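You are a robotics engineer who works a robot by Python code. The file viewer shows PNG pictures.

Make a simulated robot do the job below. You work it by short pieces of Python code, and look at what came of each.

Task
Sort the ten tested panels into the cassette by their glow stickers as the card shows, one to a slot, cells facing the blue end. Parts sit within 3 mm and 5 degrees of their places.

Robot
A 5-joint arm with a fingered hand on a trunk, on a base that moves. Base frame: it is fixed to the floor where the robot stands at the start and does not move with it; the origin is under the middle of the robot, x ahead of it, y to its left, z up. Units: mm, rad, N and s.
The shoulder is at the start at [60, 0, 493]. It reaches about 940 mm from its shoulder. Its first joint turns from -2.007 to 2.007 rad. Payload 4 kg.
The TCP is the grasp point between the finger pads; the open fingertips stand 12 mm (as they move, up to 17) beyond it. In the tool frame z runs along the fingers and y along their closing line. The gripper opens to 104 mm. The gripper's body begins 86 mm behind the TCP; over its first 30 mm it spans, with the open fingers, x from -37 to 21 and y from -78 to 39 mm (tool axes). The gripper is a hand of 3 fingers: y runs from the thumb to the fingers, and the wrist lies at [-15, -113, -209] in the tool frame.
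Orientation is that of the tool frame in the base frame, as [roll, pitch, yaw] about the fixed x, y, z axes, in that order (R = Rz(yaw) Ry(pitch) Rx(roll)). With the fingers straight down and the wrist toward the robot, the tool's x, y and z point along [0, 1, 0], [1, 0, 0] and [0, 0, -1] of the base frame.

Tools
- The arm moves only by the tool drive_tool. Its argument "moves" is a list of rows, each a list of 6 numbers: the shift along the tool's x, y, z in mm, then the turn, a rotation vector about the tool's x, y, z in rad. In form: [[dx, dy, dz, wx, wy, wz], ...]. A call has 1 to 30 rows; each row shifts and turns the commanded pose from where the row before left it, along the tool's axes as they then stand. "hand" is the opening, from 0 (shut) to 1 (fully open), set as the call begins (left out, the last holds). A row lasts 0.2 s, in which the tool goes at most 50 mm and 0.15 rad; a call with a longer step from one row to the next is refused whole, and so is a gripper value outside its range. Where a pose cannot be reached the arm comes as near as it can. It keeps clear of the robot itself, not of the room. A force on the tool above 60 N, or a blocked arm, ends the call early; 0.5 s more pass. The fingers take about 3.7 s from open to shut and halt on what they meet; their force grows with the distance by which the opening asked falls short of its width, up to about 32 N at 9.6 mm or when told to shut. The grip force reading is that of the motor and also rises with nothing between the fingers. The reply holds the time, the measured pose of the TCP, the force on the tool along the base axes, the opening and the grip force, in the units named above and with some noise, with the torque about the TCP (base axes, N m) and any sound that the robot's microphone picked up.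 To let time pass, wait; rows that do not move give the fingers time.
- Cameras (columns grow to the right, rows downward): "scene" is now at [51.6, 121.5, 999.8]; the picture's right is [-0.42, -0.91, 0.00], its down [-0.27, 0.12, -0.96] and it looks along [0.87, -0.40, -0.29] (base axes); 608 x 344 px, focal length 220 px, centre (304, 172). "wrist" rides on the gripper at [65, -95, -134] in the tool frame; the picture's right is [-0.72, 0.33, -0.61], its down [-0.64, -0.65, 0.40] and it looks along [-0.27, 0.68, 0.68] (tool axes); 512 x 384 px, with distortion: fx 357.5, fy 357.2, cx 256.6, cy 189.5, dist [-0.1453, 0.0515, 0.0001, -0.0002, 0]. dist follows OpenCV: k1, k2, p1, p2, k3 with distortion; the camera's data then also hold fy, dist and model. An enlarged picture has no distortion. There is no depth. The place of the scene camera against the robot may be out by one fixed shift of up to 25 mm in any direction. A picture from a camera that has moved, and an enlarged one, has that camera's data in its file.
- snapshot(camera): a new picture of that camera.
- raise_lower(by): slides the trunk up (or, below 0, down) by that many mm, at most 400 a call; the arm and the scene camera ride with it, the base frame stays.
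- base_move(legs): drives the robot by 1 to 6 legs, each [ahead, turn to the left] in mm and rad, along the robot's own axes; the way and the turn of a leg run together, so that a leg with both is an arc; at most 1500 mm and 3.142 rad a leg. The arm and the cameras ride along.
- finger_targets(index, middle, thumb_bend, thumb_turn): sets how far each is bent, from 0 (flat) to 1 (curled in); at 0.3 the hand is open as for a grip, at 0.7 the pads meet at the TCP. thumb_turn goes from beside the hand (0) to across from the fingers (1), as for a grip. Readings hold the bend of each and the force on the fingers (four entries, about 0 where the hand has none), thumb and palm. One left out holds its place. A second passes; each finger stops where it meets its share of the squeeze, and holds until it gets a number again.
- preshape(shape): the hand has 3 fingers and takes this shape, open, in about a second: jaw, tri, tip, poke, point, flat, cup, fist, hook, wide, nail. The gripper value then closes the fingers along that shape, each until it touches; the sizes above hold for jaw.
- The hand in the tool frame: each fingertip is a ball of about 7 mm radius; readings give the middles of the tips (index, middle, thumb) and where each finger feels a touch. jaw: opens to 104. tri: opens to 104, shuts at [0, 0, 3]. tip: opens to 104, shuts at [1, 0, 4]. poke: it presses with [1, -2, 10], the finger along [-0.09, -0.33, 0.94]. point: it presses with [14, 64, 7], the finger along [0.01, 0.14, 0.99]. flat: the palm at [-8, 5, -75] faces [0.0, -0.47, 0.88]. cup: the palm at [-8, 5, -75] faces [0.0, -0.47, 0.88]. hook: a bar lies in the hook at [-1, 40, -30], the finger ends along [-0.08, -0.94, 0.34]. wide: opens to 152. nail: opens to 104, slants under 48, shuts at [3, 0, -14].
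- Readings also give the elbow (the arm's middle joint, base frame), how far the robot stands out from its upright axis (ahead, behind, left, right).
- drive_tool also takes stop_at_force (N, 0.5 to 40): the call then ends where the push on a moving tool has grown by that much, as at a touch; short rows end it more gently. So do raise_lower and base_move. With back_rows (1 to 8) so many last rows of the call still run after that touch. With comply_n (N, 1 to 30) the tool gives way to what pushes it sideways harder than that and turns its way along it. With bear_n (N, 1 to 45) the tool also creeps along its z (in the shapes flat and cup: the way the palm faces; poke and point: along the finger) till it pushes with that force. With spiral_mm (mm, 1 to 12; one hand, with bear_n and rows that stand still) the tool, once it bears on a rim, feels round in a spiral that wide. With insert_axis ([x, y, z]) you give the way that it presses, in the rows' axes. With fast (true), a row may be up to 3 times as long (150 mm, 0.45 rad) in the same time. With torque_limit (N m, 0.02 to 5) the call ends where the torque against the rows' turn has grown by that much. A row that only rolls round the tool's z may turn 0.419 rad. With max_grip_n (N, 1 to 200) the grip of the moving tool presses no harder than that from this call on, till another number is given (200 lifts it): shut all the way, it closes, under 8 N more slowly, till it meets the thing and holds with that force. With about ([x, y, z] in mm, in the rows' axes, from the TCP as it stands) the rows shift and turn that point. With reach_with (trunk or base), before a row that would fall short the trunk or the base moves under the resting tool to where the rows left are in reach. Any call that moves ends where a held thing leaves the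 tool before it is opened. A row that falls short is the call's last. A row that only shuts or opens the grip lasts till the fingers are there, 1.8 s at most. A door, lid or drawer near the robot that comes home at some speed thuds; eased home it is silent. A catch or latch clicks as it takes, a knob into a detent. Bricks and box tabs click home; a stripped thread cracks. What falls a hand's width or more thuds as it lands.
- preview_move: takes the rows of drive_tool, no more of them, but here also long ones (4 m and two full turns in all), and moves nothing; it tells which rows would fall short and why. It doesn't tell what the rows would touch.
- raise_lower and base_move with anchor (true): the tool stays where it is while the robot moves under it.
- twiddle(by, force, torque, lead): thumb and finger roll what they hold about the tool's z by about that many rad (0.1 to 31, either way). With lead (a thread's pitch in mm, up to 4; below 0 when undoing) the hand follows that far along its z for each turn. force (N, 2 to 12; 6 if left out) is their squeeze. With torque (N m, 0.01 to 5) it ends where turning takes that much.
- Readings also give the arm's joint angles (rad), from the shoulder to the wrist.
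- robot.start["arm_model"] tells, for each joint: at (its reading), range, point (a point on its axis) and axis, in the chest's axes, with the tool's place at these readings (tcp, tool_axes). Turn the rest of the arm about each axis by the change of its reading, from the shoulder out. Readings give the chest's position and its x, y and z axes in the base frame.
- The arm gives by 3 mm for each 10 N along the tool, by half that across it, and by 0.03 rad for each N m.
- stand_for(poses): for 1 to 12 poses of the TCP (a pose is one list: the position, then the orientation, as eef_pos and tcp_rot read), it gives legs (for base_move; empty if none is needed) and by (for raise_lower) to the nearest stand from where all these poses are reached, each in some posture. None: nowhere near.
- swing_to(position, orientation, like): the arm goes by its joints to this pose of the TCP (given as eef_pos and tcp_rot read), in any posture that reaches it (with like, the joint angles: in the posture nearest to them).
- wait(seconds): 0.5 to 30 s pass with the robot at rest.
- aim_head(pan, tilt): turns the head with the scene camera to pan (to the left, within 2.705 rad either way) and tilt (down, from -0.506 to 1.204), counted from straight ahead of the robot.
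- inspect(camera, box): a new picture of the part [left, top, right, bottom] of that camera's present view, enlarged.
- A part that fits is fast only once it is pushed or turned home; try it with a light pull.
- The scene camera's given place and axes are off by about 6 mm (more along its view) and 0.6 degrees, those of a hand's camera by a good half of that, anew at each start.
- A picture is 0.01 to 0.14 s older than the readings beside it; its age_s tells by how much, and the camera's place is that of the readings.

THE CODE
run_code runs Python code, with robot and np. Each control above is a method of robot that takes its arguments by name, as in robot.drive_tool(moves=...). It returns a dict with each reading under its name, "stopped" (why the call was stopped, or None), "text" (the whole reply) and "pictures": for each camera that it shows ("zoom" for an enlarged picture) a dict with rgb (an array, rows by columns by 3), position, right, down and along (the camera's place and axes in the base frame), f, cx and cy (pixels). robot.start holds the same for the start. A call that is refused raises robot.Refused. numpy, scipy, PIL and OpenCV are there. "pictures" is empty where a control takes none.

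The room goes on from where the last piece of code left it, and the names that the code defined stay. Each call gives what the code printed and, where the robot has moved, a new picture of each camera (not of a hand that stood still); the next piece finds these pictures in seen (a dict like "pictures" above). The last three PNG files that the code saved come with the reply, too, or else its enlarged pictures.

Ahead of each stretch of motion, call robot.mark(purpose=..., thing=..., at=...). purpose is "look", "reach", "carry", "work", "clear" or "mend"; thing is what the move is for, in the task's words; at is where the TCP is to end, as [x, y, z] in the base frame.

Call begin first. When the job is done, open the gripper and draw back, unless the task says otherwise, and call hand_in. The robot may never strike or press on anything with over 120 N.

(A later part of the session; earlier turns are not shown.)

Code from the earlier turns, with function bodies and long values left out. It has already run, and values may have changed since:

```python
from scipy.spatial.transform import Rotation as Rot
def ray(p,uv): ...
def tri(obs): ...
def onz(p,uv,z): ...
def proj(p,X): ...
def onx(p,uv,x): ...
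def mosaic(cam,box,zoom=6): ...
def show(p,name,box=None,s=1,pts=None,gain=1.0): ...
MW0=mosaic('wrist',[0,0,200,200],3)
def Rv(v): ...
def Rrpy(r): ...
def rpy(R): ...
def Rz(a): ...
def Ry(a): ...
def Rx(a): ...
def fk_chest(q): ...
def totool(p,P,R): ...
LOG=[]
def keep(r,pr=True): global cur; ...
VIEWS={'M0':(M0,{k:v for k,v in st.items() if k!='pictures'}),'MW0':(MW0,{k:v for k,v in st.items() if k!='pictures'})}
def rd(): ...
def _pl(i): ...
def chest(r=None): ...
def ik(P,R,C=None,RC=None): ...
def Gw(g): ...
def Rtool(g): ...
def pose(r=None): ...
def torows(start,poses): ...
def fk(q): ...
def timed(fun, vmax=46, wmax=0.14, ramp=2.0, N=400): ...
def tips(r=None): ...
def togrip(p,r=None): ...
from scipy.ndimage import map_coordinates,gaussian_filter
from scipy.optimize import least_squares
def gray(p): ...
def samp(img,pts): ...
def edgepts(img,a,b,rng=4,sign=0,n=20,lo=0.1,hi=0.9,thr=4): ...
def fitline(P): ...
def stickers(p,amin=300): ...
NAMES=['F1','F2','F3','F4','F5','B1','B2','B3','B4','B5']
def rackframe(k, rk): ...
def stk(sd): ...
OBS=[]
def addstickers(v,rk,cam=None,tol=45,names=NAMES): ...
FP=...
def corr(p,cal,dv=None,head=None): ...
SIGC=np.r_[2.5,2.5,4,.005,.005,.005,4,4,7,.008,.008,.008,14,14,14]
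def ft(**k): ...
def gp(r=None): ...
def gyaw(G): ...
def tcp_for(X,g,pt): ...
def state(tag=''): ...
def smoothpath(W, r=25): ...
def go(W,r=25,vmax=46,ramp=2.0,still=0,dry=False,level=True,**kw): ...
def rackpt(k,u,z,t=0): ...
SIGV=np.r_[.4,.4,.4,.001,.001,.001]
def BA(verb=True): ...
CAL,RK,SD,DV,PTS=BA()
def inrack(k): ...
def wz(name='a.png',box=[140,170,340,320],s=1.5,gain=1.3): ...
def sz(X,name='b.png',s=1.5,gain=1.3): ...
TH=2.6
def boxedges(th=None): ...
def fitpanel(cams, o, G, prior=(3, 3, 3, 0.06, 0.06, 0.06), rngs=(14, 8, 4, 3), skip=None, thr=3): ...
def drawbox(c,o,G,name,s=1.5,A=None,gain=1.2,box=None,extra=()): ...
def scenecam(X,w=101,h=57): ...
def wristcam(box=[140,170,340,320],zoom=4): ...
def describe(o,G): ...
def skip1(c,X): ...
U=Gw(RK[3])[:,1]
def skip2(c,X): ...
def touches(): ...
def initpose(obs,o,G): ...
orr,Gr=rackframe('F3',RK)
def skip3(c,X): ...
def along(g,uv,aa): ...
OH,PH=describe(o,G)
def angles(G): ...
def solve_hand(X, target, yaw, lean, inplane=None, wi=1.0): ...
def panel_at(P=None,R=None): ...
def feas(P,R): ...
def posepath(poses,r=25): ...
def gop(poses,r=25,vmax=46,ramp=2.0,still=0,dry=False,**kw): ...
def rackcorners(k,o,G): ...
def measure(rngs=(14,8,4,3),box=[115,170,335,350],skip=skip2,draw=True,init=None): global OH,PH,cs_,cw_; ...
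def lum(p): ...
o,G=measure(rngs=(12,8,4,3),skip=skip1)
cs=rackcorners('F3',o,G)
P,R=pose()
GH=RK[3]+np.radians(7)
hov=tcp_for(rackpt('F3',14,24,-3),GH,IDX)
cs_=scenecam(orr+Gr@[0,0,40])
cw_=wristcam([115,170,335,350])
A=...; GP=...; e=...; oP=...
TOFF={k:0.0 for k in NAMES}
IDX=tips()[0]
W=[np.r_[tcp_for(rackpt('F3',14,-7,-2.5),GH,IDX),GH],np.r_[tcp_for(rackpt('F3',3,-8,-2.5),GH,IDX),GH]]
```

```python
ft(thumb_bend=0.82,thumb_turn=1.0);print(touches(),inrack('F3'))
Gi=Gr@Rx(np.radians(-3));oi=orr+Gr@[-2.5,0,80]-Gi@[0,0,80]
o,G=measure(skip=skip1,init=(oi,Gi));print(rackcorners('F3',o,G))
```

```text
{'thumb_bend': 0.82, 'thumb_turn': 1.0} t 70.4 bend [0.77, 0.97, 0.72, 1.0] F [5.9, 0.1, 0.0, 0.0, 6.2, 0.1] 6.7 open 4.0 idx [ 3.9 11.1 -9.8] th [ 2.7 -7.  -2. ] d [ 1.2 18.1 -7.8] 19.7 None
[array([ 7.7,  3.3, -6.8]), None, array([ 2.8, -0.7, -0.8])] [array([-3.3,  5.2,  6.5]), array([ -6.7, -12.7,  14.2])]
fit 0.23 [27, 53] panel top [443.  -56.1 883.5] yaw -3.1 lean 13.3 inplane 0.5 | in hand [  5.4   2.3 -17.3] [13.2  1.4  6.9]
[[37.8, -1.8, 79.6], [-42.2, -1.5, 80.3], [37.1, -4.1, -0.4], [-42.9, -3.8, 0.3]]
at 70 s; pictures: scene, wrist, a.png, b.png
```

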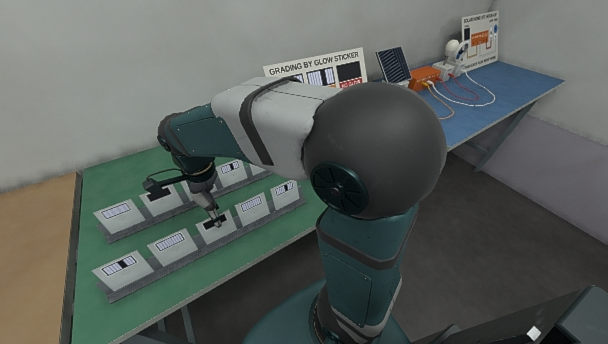

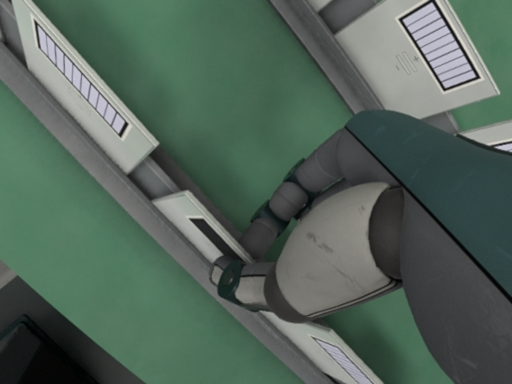

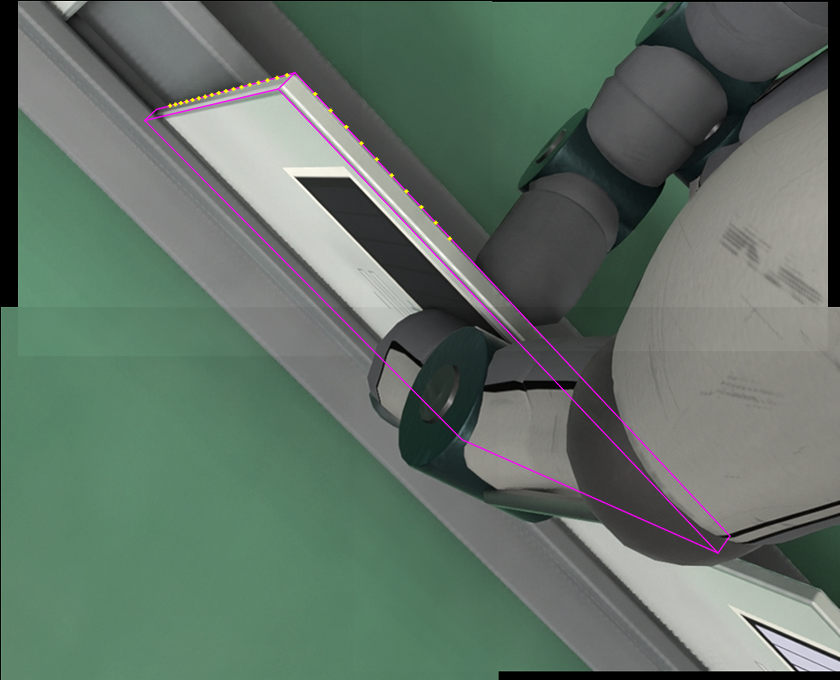

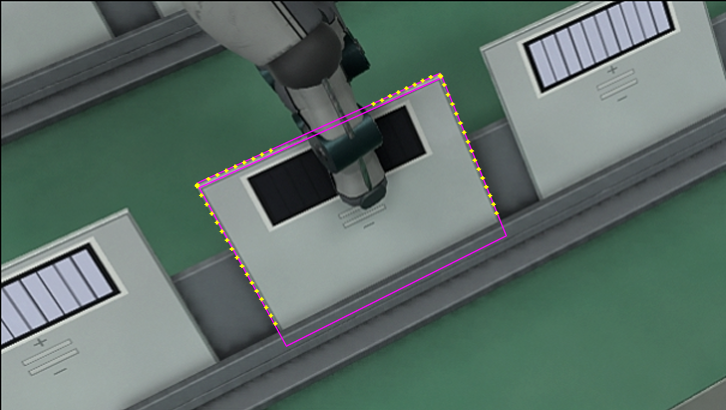

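```python
robot.mark(purpose='carry',thing='no glow panel to slot 10',at=[475,-670,868])
P,Gh=gp()
go([np.r_[P+[0,0,14]+U*1,GH],np.r_[P+[0,0,32]-U*13,GH]],r=4,vmax=7)
print(touches())
P2,Gh2=gp()
o,G=measure(rngs=(25,14,8,4,3),init=(P2+Gh2@[5,1.5,-17.3],Gh2@Rv(np.radians([8,0,3]))))
```

```text
err [-2.4  0.9 -2.6] t 72.2 P [425.6 -60.1 895.6] yaw 3.9 a [-0.05 -0.  ] F [0.4, -1.0, 0.1] ff [6.6, 0.0, 0.0, 0.0, 6.6, 0.0] 6.7 idx [ 4.  11.5 -8.3] th [ 2.7 -5.3 -1.8] d [ 1.3 16.8 -6.5] chestz 893.3  ['touch: [[3.8, -0.8, -7.8], -, [2.7, -0.1, -1.3]]']
[array([ 3.8,  4.1, -6.7]), None, array([ 2.7,  0.7, -1.1])]
fit 0.32 [35, 84] panel top [427.9 -55.1 914.9] yaw 1.2 lean 9.5 inplane 1.6 | in hand [  4.8   2.6 -19.4] [9.5 1.8 2.7]
at 72 s; pictures: scene, wrist, a.png, b.png
```

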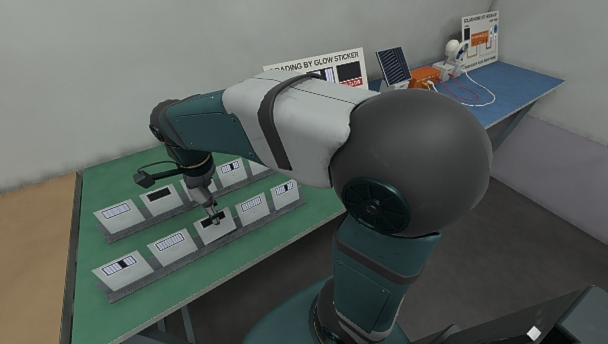

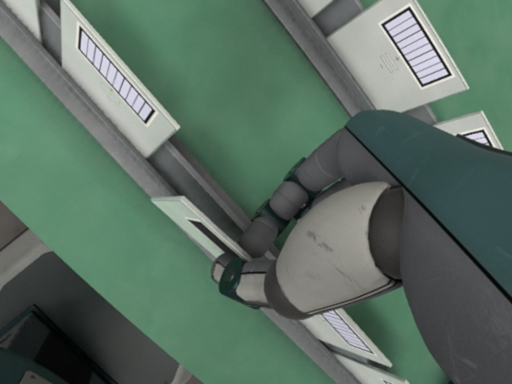

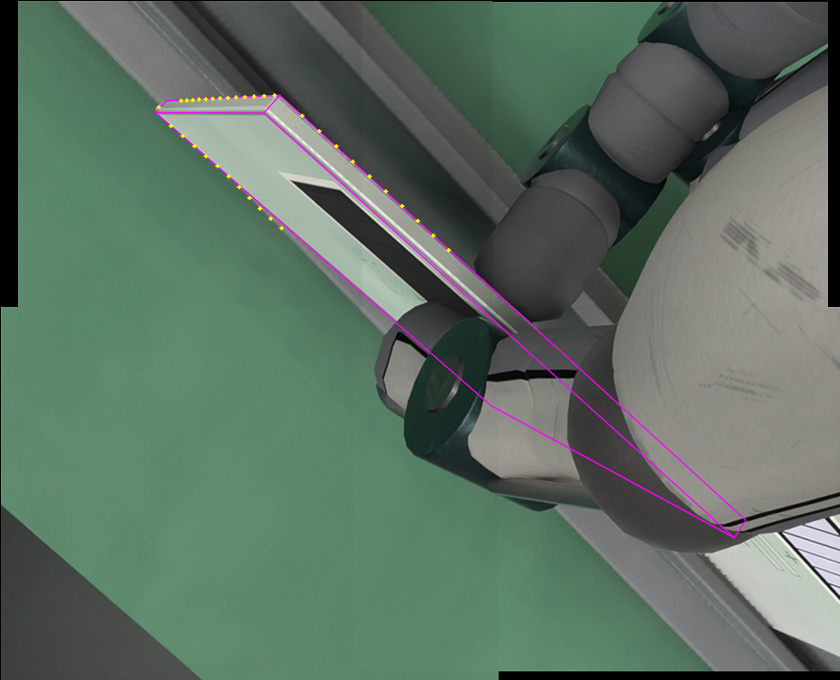

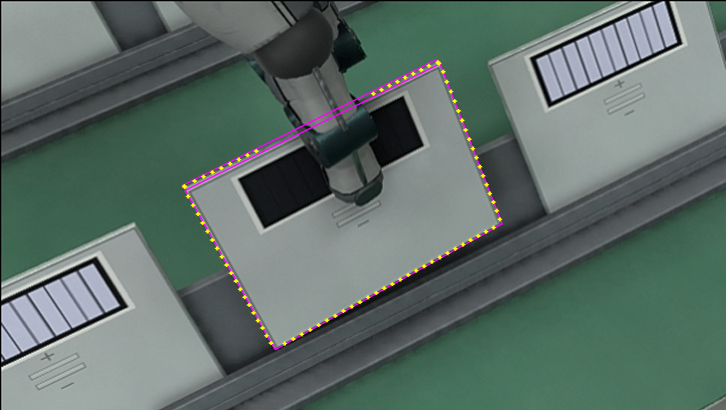

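```python
def vcam(v): return corr(VIEWS[v][0],CAL,DV.get(v),VIEWS[v][1]['robot x, y, heading'][2])
a_,b_=vcam('MW0'),vcam('M2')
fa=lambda u,v:(u/4,320+v/4);fb=lambda u,v:(1270+u/4,550+v/4)
for n,p,q in [('2L',(178,175),(360,285)),('2R',(212,180),(377,277)),('3L',(474,212),(532,212)),('3R',(506,218),(549,203)),('4L',(733,252),(698,143)),('4R',(760,256),(715,134)),('3Lb',(293,517),(515,428)),('3Rb',(316,519),(532,420)),('4Lb',(558,536),(675,355)),('4Rb',(580,540),(692,347))]:
    print(n,tri([(a_,fa(*p)),(b_,fb(*q))]))
print('near slot1',onz(b_,fb(472,659),845),onz(b_,fb(491,648),845),'far slot1',onz(b_,fb(181,363),845),onz(b_,fb(199,352),845))
print('corners',tri([(a_,(560,516)),(vcam('MW1'),(222,574))]),tri([(a_,(470,410)),(vcam('MW1'),(148,481))]))
show(MW0,'a.png',box=[250,370,570,560],s=3.5,gain=1.5)
```

```text
2L (array([ 518.988, -419.385,  848.024]), [0.2, 0.2])
2R (array([ 518.729, -422.359,  848.155]), [0.1, 0.1])
3L (array([ 517.083, -448.727,  848.592]), [0.4, 0.4])
3R (array([ 517.182, -452.242,  848.377]), [0.1, 0.1])
4L (array([ 516.026, -479.018,  847.673]), [0.3, 0.3])
4R (array([ 516.261, -482.632,  847.427]), [0.2, 0.2])
3Lb (array([ 517.365, -449.517,  806.259]), [0.3, 0.3])
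3Rb (array([ 518.689, -453.781,  804.733]), [0.5, 0.5])
4Lb (array([ 516.88 , -480.452,  805.173]), [0.1, 0.1])
4Rb (array([ 518.339, -485.225,  803.314]), [0.2, 0.2])
near slot1 [ 453.626 -387.905  845.   ] [ 453.789 -391.238  845.   ] far slot1 [ 522.709 -391.199  845.   ] [ 523.117 -394.619  845.   ]
corners (array([ 428.657, -683.679,  842.917]), [0.2, 0.2]) (array([ 515.233, -681.323,  849.637]), [0.4, 0.4])
at 72 s; pictures: a.png
```

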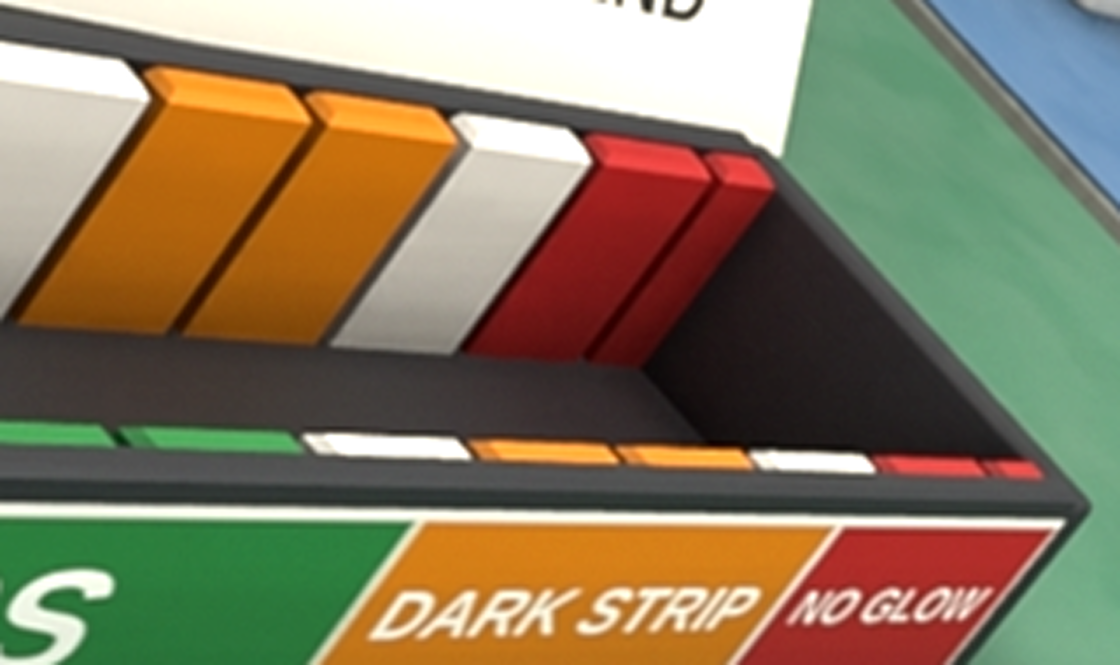

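```python
CS=np.array([486,-389.3,850,np.radians(87.3),30.0])
def slotframe(k,cs=None):
    cs=CS if cs is None else cs;G=Gw(cs[3]);return cs[:3]-G[:,1]*cs[4]*(k-1),G
def slotcorners(k,o,G,cs=None):
    s,Gs=slotframe(k,cs);return [(Gs.T@(o+G@np.array(X)-s)).round(1).tolist() for X in [(40,TH/2,80),(-40,TH/2,80),(40,TH/2,0),(-40,TH/2,0)]]
s,Gs=slotframe(10)
pe=solve_hand((0,TH/2,80),s+[0,0,20],CS[3],0.0);print(slotcorners(10,*panel_at(*pe)),pe[0],ik(*pe))
P,R=pose()
p1=(P+[0,0,85],R);p2=(pe[0]+[0,90,48],pe[1])
gop([p1,p2,pe],r=[30,70],vmax=40)
print(touches())
def skipw(c,X): return (X[2]<1 and (X[0]<12 if c['cam']=='wrist' else abs(X[0])<16)) or (c['cam']=='wrist' and X[0]<0)
MW5=mosaic('wrist',[60,0,400,384],4);VIEWS['MW5']=(MW5,rd());c5=corr(MW5,CAL)
def casslines(ks,cs=None):
    L=[]
    for k in ks:
        s,Gs=slotframe(k,cs)
        for sg in (1,-1):
            for n in (1.75,-1.75): L.append((s+Gs@[sg*34.5,n,2],s+Gs@[sg*41,n,2]))
    return L
drawbox(c5,*panel_at(),'a.png',s=0.9,extra=casslines(range(5,11)),gain=1.4)
```

```text
[[39.3, -0.0, -27.6], [-39.3, -0.0, -12.4], [24.0, -0.0, -106.2], [-54.5, -0.0, -90.9]] [ 490.16  -660.242  928.513] (array([ 0.719,  0.995,  0.   ,  0.355,  0.   ,  2.025, -2.403]), np.float64(-1.70926843358659e-16), np.float64(-0.01792710533604236))
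Traceback (most recent call last):
  File "code53", line 11, in <module>
    gop([p1,p2,pe],r=[30,70],vmax=40)
    ~~~^^^^^^^^^^^^^^^^^^^^^^^^^^^^^^
  File "code43", line 39, in gop
    assert mg>0.03 and len(rows)<=30,(mg,len(rows))
           ^^^^^^^^^^^^^^^^^^^^^^^^^
AssertionError: (np.float64(-0.01792711314258799), 20)
at 72 s; pictures: none, as the robot has not moved
```

```python
keep(robot.raise_lower(by=100),False);state()
pe=solve_hand((0,TH/2,80),s+[0,0,20],CS[3],np.radians(2.5));print(slotcorners(10,*panel_at(*pe)),pe[0],ik(*pe))
p2=(pe[0]+[0,100,45],pe[1])
gop([p2,pe],r=[90],vmax=40)
print(touches())
MW5=mosaic('wrist',[60,0,400,384],4);VIEWS['MW5']=(MW5,rd());c5=corr(MW5,CAL)
def casslines(ks,cs=None):
    L=[]
    for k in ks:
        s,Gs=slotframe(k,cs)
        for sg in (1,-1):
            for n in (1.75,-1.75): L.append((s+Gs@[sg*34.5,n,2],s+Gs@[sg*41,n,2]))
    return L
drawbox(c5,*panel_at(),'a.png',s=0.9,extra=casslines(range(5,11)),gain=1.4)
```

```text
t 74.0 P [425.2 -60.  996.6] yaw 3.9 a [-0.05 -0.  ] F [0.1, -0.4, -0.8] ff [6.6, 0.0, 0.0, 0.0, 6.6, 0.1] 6.6 idx [ 4.  11.5 -8.3] th [ 2.7 -5.3 -1.8] d [ 1.3 16.8 -6.5] chestz 993.0  ['touch: [[3.0, -0.6, -7.6], -, [3.6, -0.5, -2.7]]']
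[[39.6, 0.0, -25.9], [-39.6, 0.0, -14.1], [27.7, 3.5, -105.0], [-51.4, 3.5, -93.1]] [ 487.727 -657.477  929.154] (array([ 0.717,  0.799,  0.   ,  0.987,  0.   ,  1.528, -2.409]), np.float64(1.1675464003470557e-16), np.float64(0.4792727235911194))
err [ 0.8 -1.  -0.4] t 78.2 P [ 488.5 -658.5  928.8] yaw 89.3 a [-6.49  7.35] F [0.0, 0.0, 0.6] ff [6.6, 0.0, 0.1, 0.0, 6.6, 0.1] 7.2 idx [ 4.  11.5 -8.3] th [ 2.7 -5.3 -1.8] d [ 1.3 16.8 -6.5] chestz 993.0  ['touch: [[3.4, -1.2, -8.6], -, [2.7, -0.7, -1.8]]']
[array([ 3.4,  4.2, -7.6]), None, array([ 2.7,  0.5, -1.9])]
at 78 s; pictures: scene, wrist, a.png
```

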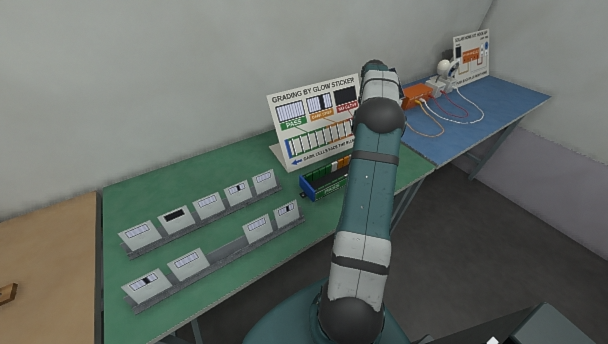

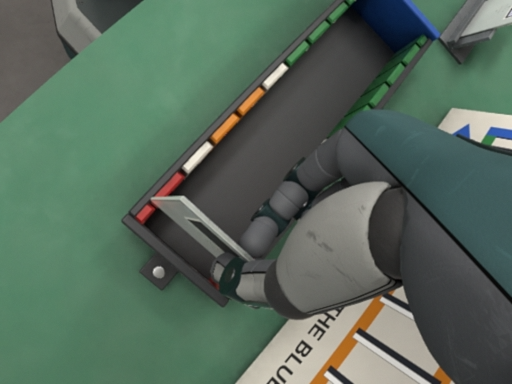

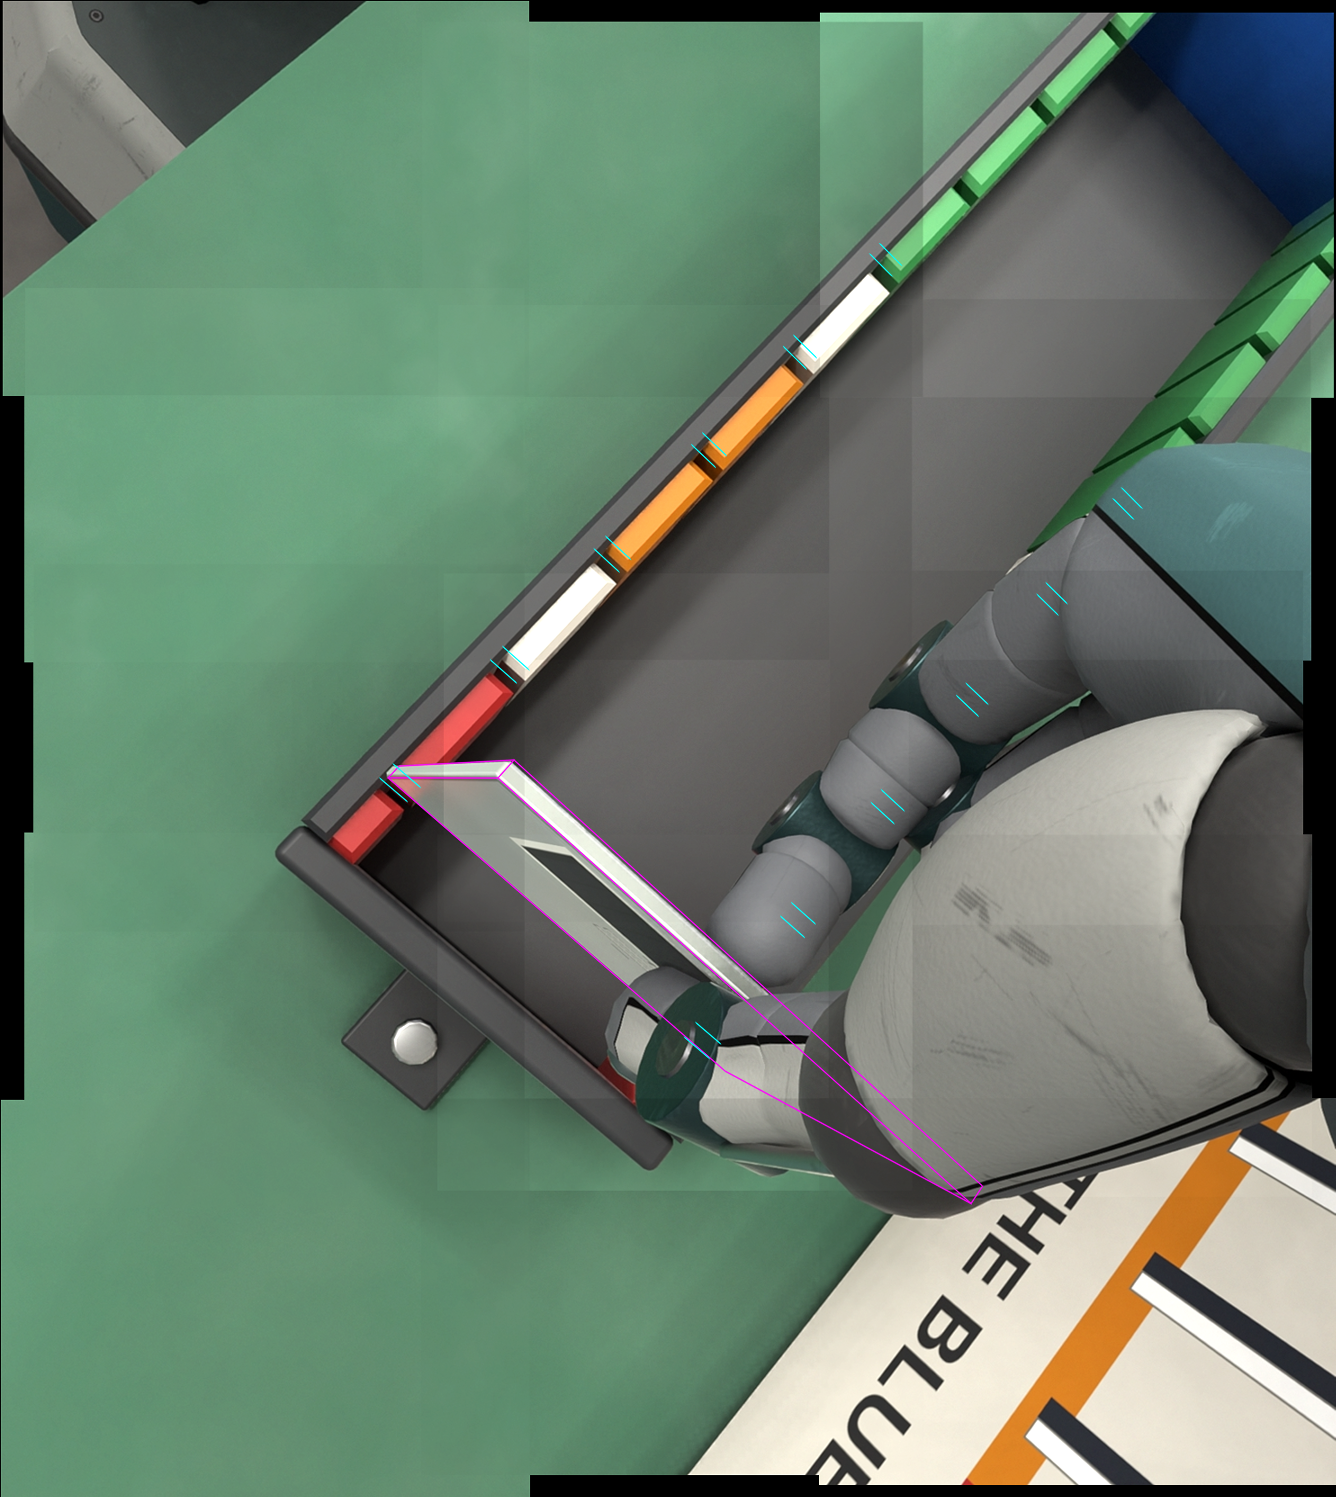

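```python
M5=mosaic('scene',[280,150,381,207]);VIEWS['M5']=(M5,rd())
z6=corr(mosaic('wrist',[125,150,210,230],6),CAL)
drawbox(z6,None,None,'a.png',s=2.2,gain=1.3)
drawbox(c5,None,None,'b.png',s=3.5,box=[1080,200,1336,480],gain=1.2)
drawbox(vcam('M5'),None,None,'c.png',s=3,box=[90,40,460,330],extra=casslines(range(1,8)),gain=1.8)
```

```text
at 78 s; pictures: a.png, b.png, c.png
```

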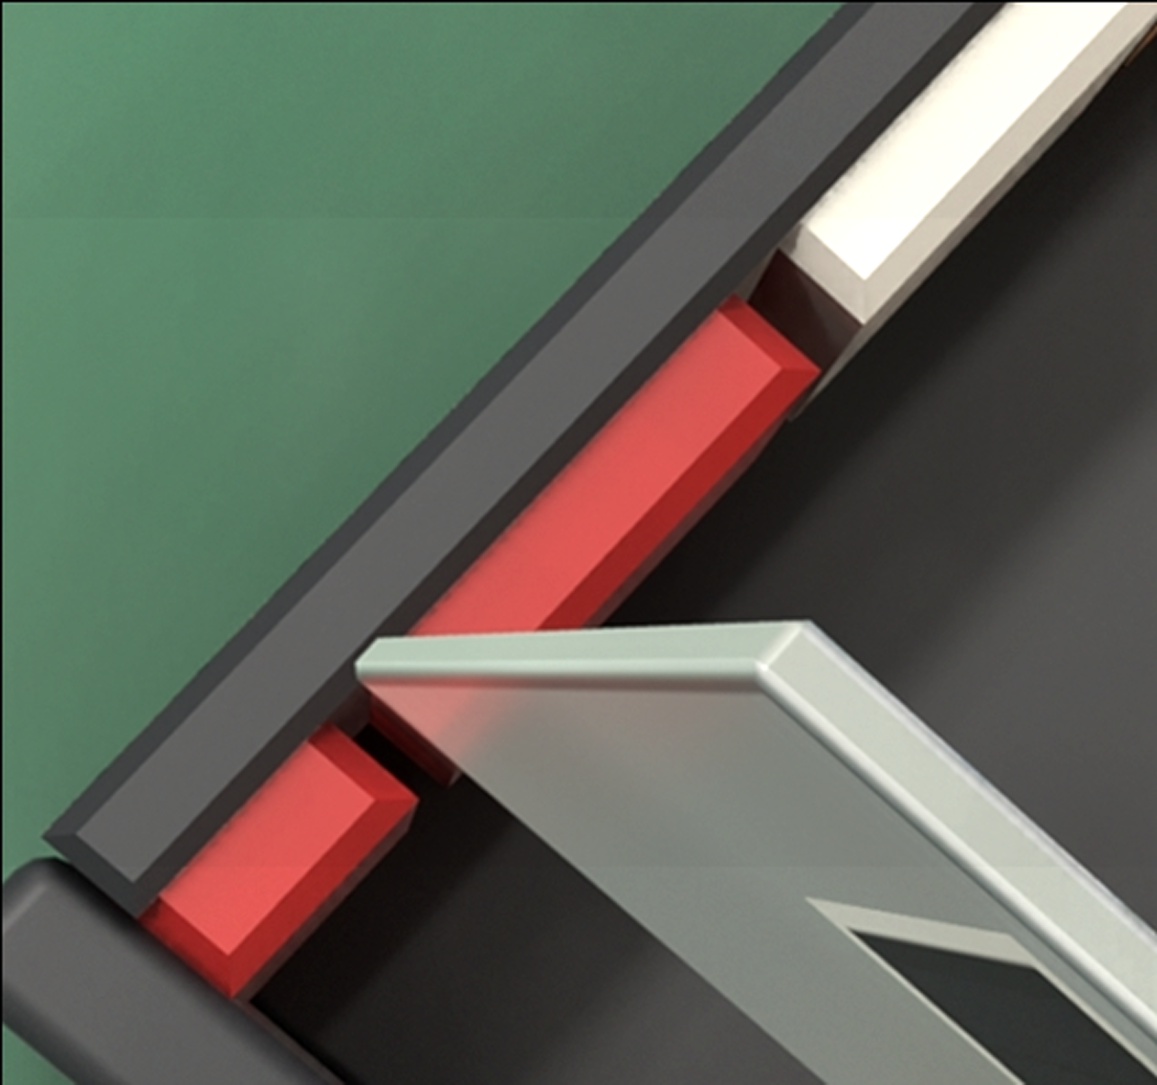

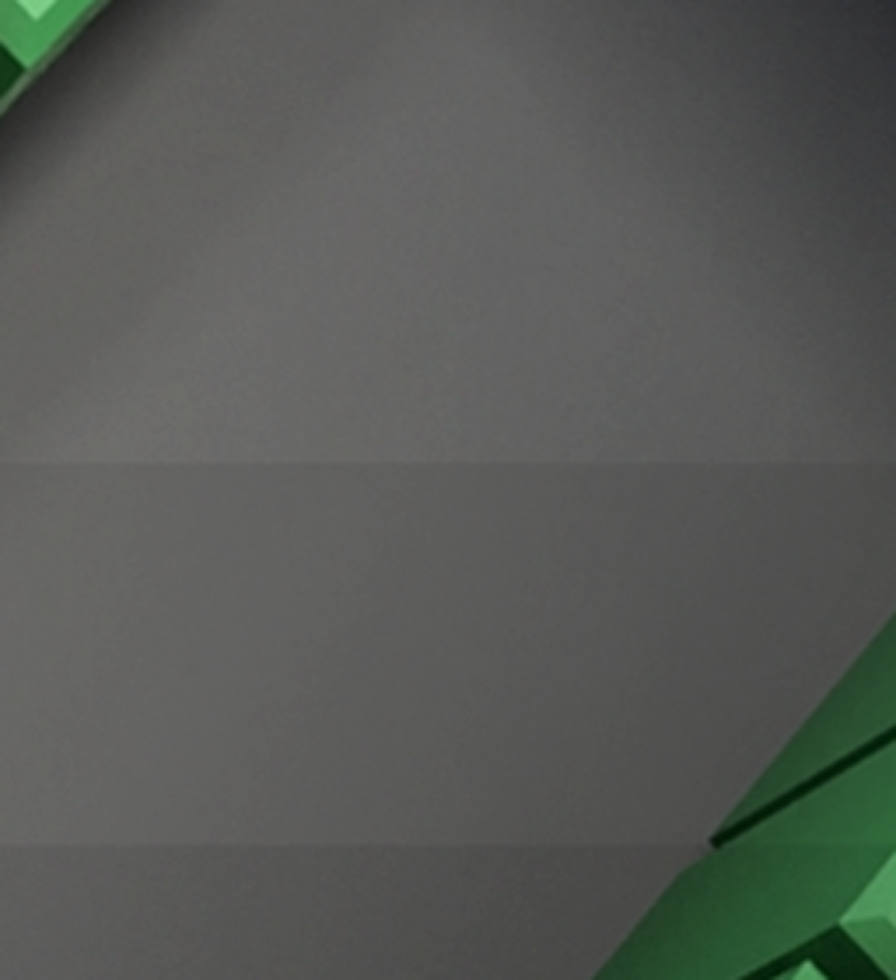

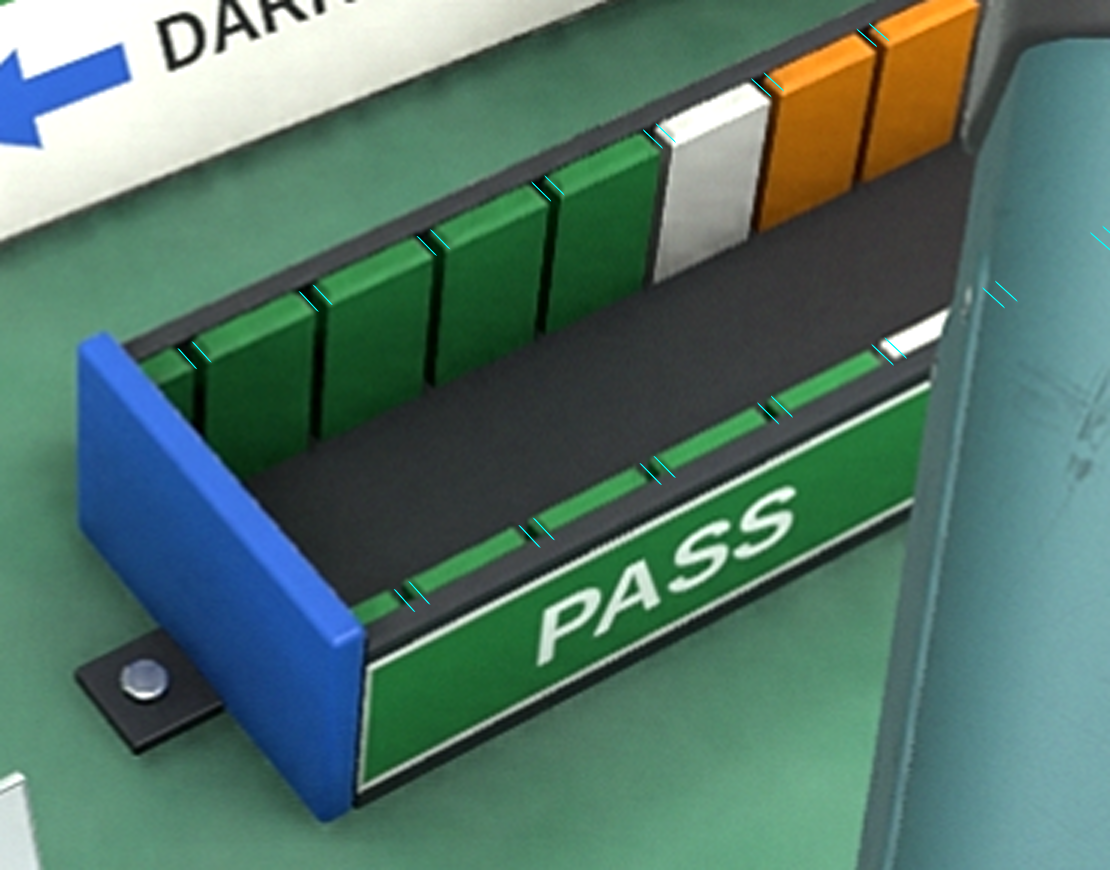

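```python
drawbox(c5,None,None,'b.png',s=3.5,box=[1200,230,1484,540],gain=1.2)
drawbox(c5,None,None,'a.png',s=2.5,box=[860,10,1290,450],gain=1.2)
```

```text
at 78 s; pictures: b.png, a.png
```

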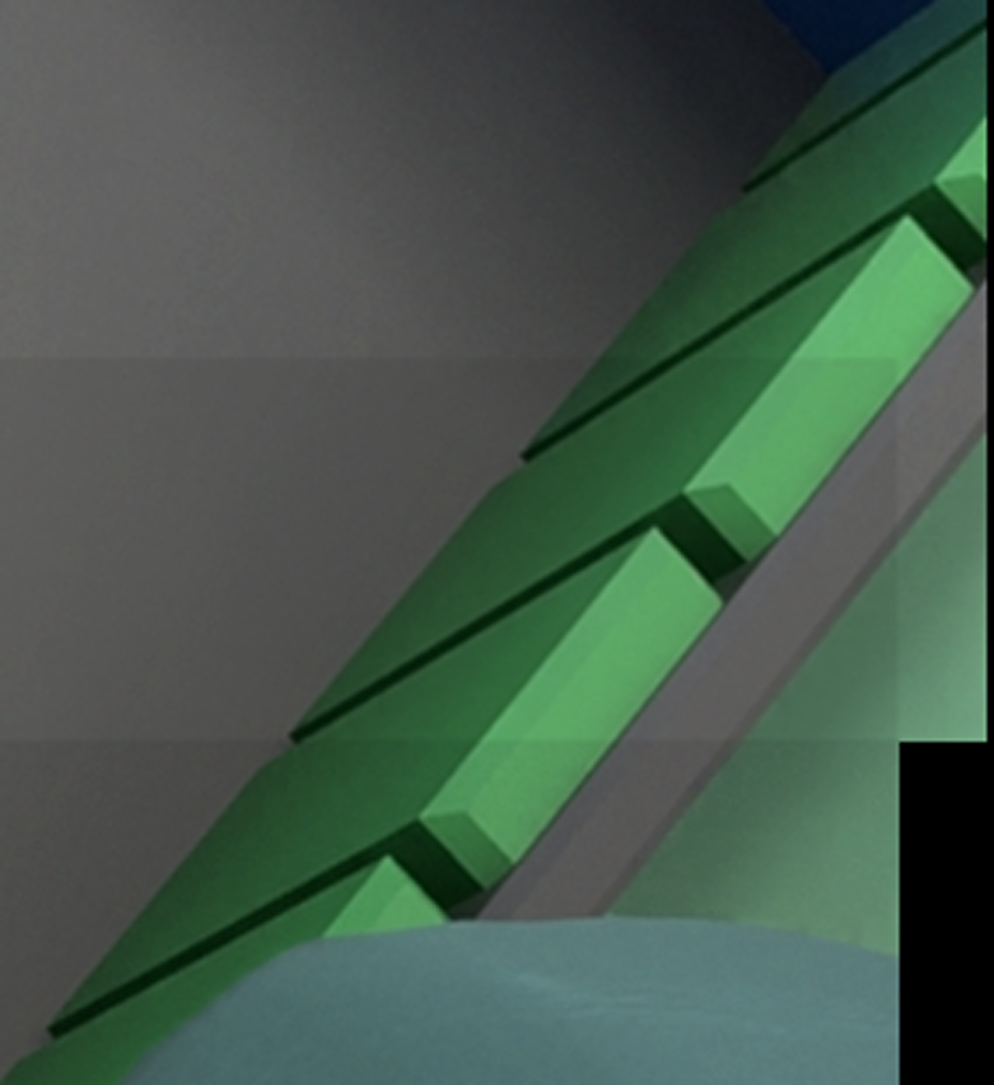

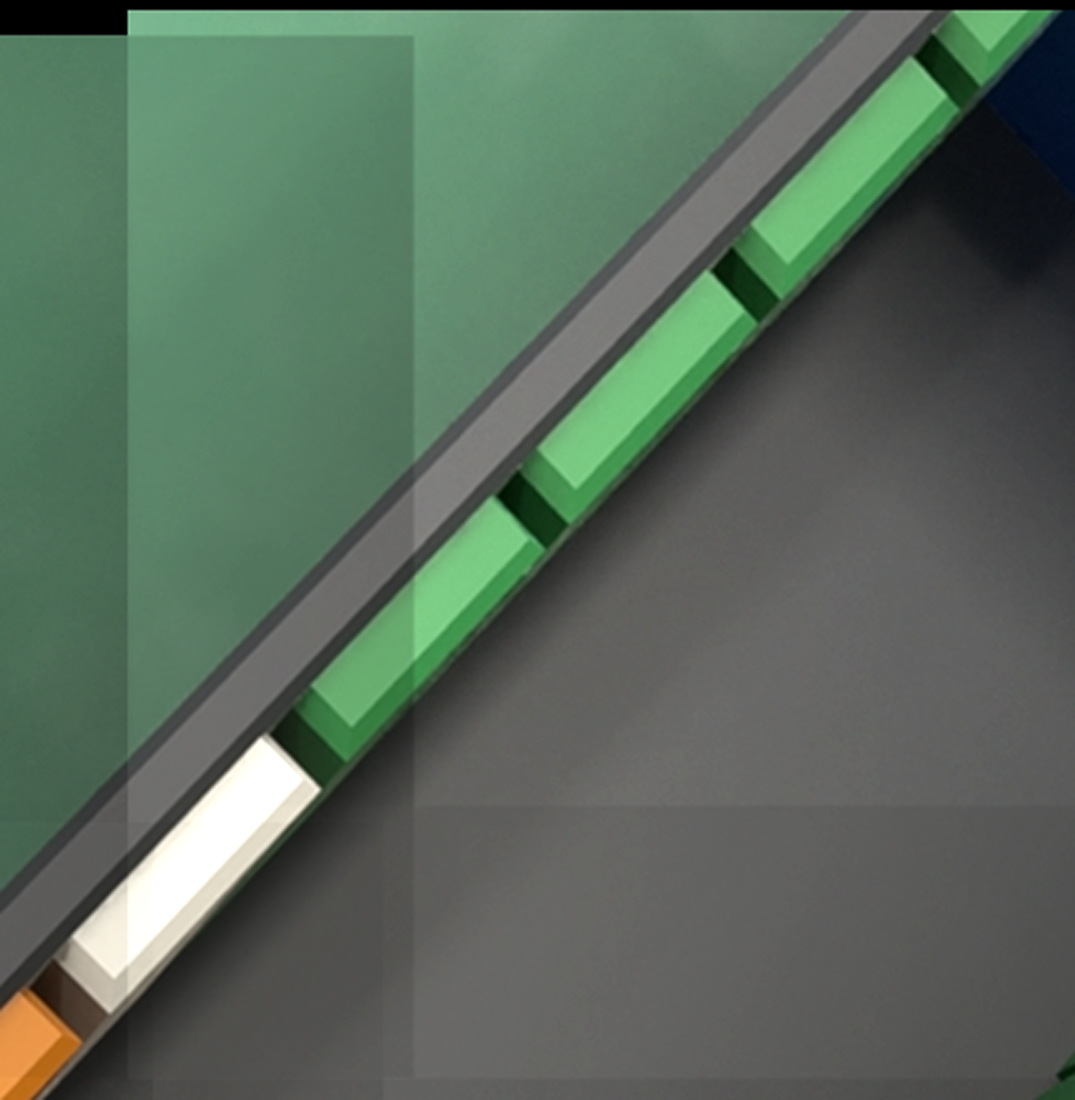

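```python
def toview(c,uv,v):
    p=VIEWS[v][0];return np.array([(uv[0]-c['cx'])/c['f']*p['f']+p['cx'],(uv[1]-c['cy'])/c['f']*p['f']+p['cy']])
CO=[]
def addc(v,f,sg,d):
    for (k,s_,ty),uv in d.items(): CO.append((v,(k,sg,s_,ty),np.array(f(*uv),float)))
addc('MW5',lambda u,v:(1200+u/3.5,230+v/3.5),-1,{(1,1,'bot'):(742,188),(2,1,'bot'):(521,455),(2,1,'low'):(933,183),(2,-1,'low'):(907,215),(3,1,'bot'):(290,735),(3,1,'low'):(684,491),(3,-1,'low'):(655,527),(3,1,'top'):(729,484),(3,1,'wall'):(746,562),(4,1,'bot'):(47,1028),(4,1,'low'):(418,817),(4,-1,'low'):(388,855),(4,1,'top'):(466,811),(4,1,'wall'):(482,890)})
d={}
for k,l in {2:[(981,86),(989,52),(934,35),(960,108),(913,55)],3:[(780,298),(788,265),(731,247),(758,321),(709,269)],4:[(568,523),(576,490),(518,470),(545,548),(494,494)],5:[(345,761),(352,727),(294,708),(321,789),(266,733)],6:[(108,1014),(114,979),(53,959),(81,1041),(27,985)]}.items():
    for key,uv in zip([(1,'low'),(1,'top'),(1,'wall'),(-1,'low'),(-1,'wall')],l): d[(k,)+key]=uv
addc('MW5',lambda u,v:(860+u/2.5,10+v/2.5),1,d)
addc('MW5',lambda u,v:toview(z6,(u/2.2,v/2.2),'MW5'),1,{(9,1,'top'):(866,279),(9,1,'low'):(861,322),(9,1,'wall'):(779,249),(9,1,'bot'):(791,418),(9,-1,'top'):(783,368),(9,-1,'low'):(820,371),(9,-1,'wall'):(738,295),(10,-1,'top'):(377,797),(10,-1,'low'):(418,799),(10,-1,'wall'):(336,723)})
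addc('M5',lambda u,v:(90+u/3,40+v/3),-1,{(2,1,'low'):(316,311),(2,-1,'low'):(328,304),(3,1,'low'):(434,258),(3,-1,'low'):(447,252),(4,1,'low'):(548,206),(4,-1,'low'):(560,200),(5,1,'low'):(661,155),(5,-1,'low'):(672,149),(6,1,'low'):(771,104),(6,-1,'low'):(781,99),(7,1,'low'):(876,55),(7,-1,'low'):(887,50),(2,-1,'bot'):(322,439),(3,-1,'bot'):(436,386),(5,-1,'bot'):(654,283),(6,1,'bot'):(748,238),(6,-1,'bot'):(760,231),(7,1,'bot'):(852,188),(7,-1,'bot'):(863,182)})
addc('MW0',fa,-1,{(2,1,'low'):(178,175),(2,-1,'low'):(212,180),(3,1,'low'):(474,212),(3,-1,'low'):(506,218),(4,1,'low'):(733,252),(4,-1,'low'):(760,256),(5,1,'low'):(962,287),(5,-1,'low'):(987,292),(3,-1,'bot'):(316,519),(4,-1,'bot'):(580,540),(5,-1,'bot'):(812,555)})
addc('MW0',lambda u,v:(250+u/3.5,370+v/3.5),-1,{(6,1,'low'):(148,102),(7,1,'low'):(311,122),(8,1,'low'):(458,142),(9,1,'low'):(591,162),(10,1,'low'):(711,178),(7,-1,'bot'):(184,333),(8,-1,'bot'):(332,345),(9,1,'bot'):(452,354),(8,1,'bot'):(315,344)})
addc('M2',fb,-1,{(1,1,'low'):(181,363),(1,-1,'low'):(199,352),(2,1,'low'):(360,285),(2,-1,'low'):(377,277),(3,1,'low'):(532,212),(3,-1,'low'):(549,203),(4,1,'low'):(698,143),(4,-1,'low'):(715,134),(2,-1,'bot'):(367,494),(3,-1,'bot'):(532,420),(4,-1,'bot'):(692,347)})
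FP['screw']['M5']=(90+144/3,40+680/3)
def cpt(key,cs,cd):
    k,sg,s_,ty=key;ti,tw,sw,c,h,dp=cd;o,G=slotframe(k,cs)
    return o+G@{'top':[sg*(ti+c),s_*(sw+c),0],'low':[sg*ti,s_*sw,h],'wall':[sg*tw,s_*sw,h],'bot':[sg*ti,s_*sw,dp]}[ty]
def BA2():
    vs=sorted({o[1] for o in OBS}|{v for d in FP.values() for v in d}|{o[0] for o in CO});fp=list(FP)
    X0=np.array([PTS[n] for n in fp])
    x0=np.r_[CAL,RK,SD,CS,[34.5,41,1.75,1.5,2,45],np.zeros(6*len(vs)),X0.ravel()]
    def un(x): return x[:15],x[15:31],x[31:35],x[35:40],x[40:46],x[46:46+6*len(vs)].reshape(-1,6),x[46+6*len(vs):].reshape(-1,3)
    def res(x,det=False):
        cal,rk,sd,cs,cd,dv,X=un(x)
        cams={v:corr(VIEWS[v][0],cal,d,VIEWS[v][1]['robot x, y, heading'][2]) for v,d in zip(vs,dv)}
        fr={k:rackframe(k,rk) for k in NAMES}
        r=[cal/SIGC,(dv/SIGV).ravel(),rk[6:]/0.15,[(rk[4]-np.radians(15))/0.003]];D=[]
        for ty,v,k,uv in OBS:
            if ty=='stk': o,G=fr[k];e=(proj(cams[v],o+stk(sd)@G.T)-uv).ravel();s=0.6
            elif ty=='sc': o,G=fr[k[0]];e=(proj(cams[v],o+G@stk(sd)[k[1]])-uv).ravel();s=1.0
            elif ty=='pc': o,G=fr[k[0]];e=(proj(cams[v],o+G@[39.8 if k[1]==0 else -39.8,0.6,0])-uv).ravel();s=2.0
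            elif ty=='tip': P,R=pose(VIEWS[v][1]);e=(proj(cams[v],P+R@VIEWS[v][1]['fingertips'][k])-uv).ravel();s=7
            r.append(e/s);D.append((ty,v,k,e))
        for v,key,uv in CO:
            e=(proj(cams[v],cpt(key,cs,cd))-uv).ravel();r.append(e/0.8);D.append(('c',v,key,e))
        for n,Xi in zip(fp,X):
            for v,uv in FP[n].items():
                e=(proj(cams[v],Xi)-uv).ravel();r.append(e/1.0);D.append(('fp',v,n,e))
        return D if det else np.concatenate(r)
    s=least_squares(res,x0,x_scale='jac',loss='soft_l1',f_scale=2)
    sg=np.sqrt(np.diag(np.linalg.pinv(s.jac.T@s.jac,rcond=1e-18)))
    cal,rk,sd,cs,cd,dv,X=un(s.x)
    print('cost',s.cost,len(s.fun));print('cal',cal,'\n  +-',sg[:15]);print('rk',rk[:3],np.degrees(rk[3:5]),rk[5]);print('cs',cs,np.degrees(cs[3]),sg[35:40]);print('cd',cd,sg[40:46])
    for d in res(s.x,True):
        if np.abs(d[3]).max()>2 and d[0] in('c','fp'): print(d)
    return cal,rk,sd,cs,cd,dict(zip(vs,dv))
CAL_old=CAL.copy()
CAL,RK,SD,CS,CD,DV=BA2()
for v in DV: print(v,DV[v][:3],DV[v][3:]*1000)
```

```text
cost 98.06483713988862 784
cal [  3.45   -2.76    2.884  -0.005   0.002  -0.001   0.857   3.228   1.624   0.003   0.008  -0.009 -15.629   0.634  -1.047] 
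  +- [0.554 0.616 1.    0.001 0.001 0.001 3.864 1.26  1.366 0.001 0.001 0.001 2.193 3.574 1.766]
rk [447.379 -53.151 884.472] [-3.241 14.988] 160.11147351865068
cs [ 489.137 -390.998  848.831    1.514   29.971] 86.7264022439494 [0.428 0.52  1.055 0.001 0.055]
cd [34.628 40.427  1.631  1.458  1.617 43.754] [0.077 0.092 0.028 0.052 0.123 0.181]
('fp', 'MW0', 'lTL', array([-0.069, -3.185]))
('fp', 'M2', 'lTL', array([1.353, 4.247]))
M0 [ 0.34   0.666 -0.082] [0.176 0.257 0.372]
M1 [-0.1    0.464 -0.069] [0.875 0.084 0.525]
M2 [-0.199 -0.6    0.047] [-0.156 -0.05  -0.296]
M3 [-0.104 -0.292 -0.018] [-0.452  0.115 -0.523]
M5 [-0.046 -0.123  0.122] [-0.788 -0.101  0.01 ]
MW0 [ 0.416  0.044 -0.015] [ 0.651 -0.32   0.072]
MW1 [0.052 0.04  0.017] [ 0.166 -0.334  0.064]
MW3 [-0.106  0.026 -0.37 ] [0.358 0.935 0.183]
MW4 [-0.004 -0.615  0.721] [-0.508 -0.51   0.479]
MW5 [-0.029  0.098 -0.116] [ 0.716 -0.6   -0.044]
at 78 s; pictures: none, as the robot has not moved
```

```python
rprev=[L for L in LOG if abs(L['clock']-72.2)<0.05][-1];Pp,Gp=gp(rprev)
ca,cb=corr(cw_,CAL-CAL_old),corr(cs_,CAL-CAL_old)
TH=2.5
o,G,A,e=fitpanel([ca,cb],Pp+Gp@OH,Gp@PH,skip=skip2,rngs=(8,4,3));OH,PH=Gp.T@(o-Pp),Gp.T@G;print(e,OH,np.degrees(Rot.from_matrix(PH).as_rotvec()))
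def ribimg(p):
    if 'rb' not in p: p['rb']=gaussian_filter(np.sqrt(p['rgb'].astype(float).max(2))*12,0.8)
    return p['rb']
def fitcass(c,ks,rngs=(7,4,3),show_=False):
    # shift of the cassette (t,n) as this picture sees it, from the near ribs' edges
    x=np.zeros(2);G=Gw(CS[3]);img=ribimg(c);H,W=img.shape;ti,tw,sw,ch,h,dp=CD
    E=[]
    for k in ks:
        s,_=slotframe(k)
        for s_ in (1,-1):
            for t in np.linspace(ti+1.2,tw-1.2,5): E.append((s+G@[t,s_*sw,h],G[:,0],G[:,1]*s_))
            for n in np.linspace(5,12,4): E.append((s+G@[tw,s_*n,0],G[:,1],-G[:,0]))
    for rng in rngs:
        X,U_,N=[],[],[]
        for p,d,inw in E:
            p0=p+G[:,:2]@x;u,u2,u3=proj(c,[p0,p0+d,p0+inw]);dd=(u2-u)/np.linalg.norm(u2-u);nr=np.array([-dd[1],dd[0]]);nr*=np.sign(nr@(u3-u))
            if not(12<u[0]<W-12 and 12<u[1]<H-12): continue
            ts=np.arange(-rng,rng+.01,.25);g=np.gradient(gaussian_filter(samp(img,u+ts[:,None]*nr),2),.25);i=np.argmax(g)
            if 0<i<len(ts)-1 and g[i]>5: X.append(p);U_.append(u+nr*ts[i]);N.append(nr)
        X,U_,N=map(np.array,(X,U_,N))
        r=least_squares(lambda x:((proj(c,X+G[:,:2]@x)-U_)*N).sum(1),x,loss='cauchy');x=r.x
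    return x,len(X),np.median(np.abs(r.fun))
def skipslot(k):
    s,Gs=slotframe(k);o,G=panel_at()
    return lambda c,X:(X[2]<1 and X[0]<12) or X[0]<0 or (Gs.T@(o+G@X-s))[2]>-0.5
def look(k,prior=(.5,2,.5,.05,.03,.05),rngs=(10,6,4,3),name='a.png',init=None):
    global OH,PH,cw_,CSV
    cw_=wristcam([115,90,300,290]);x,n,e2=fitcass(cw_,range(max(1,k-3),min(10,k+1)+1))
    CSV=CS.copy();CSV[:3]+=Gw(CS[3])[:,:2]@x
    o,G,A,e=fitpanel([cw_],*(init or panel_at()),prior=prior,skip=skipslot(k),rngs=rngs)
    print('cass shift',x.round(2),n,round(e2,2),'fit',round(e,2),[len(a[1]) for a in A],end=' ');OH,PH=describe(o,G)
    print('corners',slotcorners(k,o,G,CSV))
    u,v=proj(cw_,o+G@[35,0,45])[0]
    drawbox(cw_,o,G,name,s=1.4,A=A,extra=casslines(range(max(1,k-3),min(10,k+1)+1),CSV),box=[u-200,v-220,u+300,v+230],gain=1.3)
    return o,G
def casslines(ks,cs=None):
    return [(cpt((k,sg,s_,'low'),cs,CD),cpt((k,sg,s_,'wall'),cs,CD)) for k in ks for sg in (1,-1) for s_ in (1,-1)]
o,G=look(10)
```

```text
0.35603428176479224 [  5.288   3.087 -20.994] [9.366 1.745 2.478]
cass shift [ 0.32 -0.27] 67 0.01 fit 0.12 [43] panel top [ 485.4 -658.4  950.5] yaw 87.5 lean 2.2 inplane 8.6 | in hand [  5.5   2.8 -21. ] [9.2 1.9 2.4]
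corners [[39.6, 0.4, -28.6], [-39.5, 1.3, -16.5], [27.7, 3.6, -107.6], [-51.4, 4.5, -95.6]]
at 78 s; pictures: a.png
```

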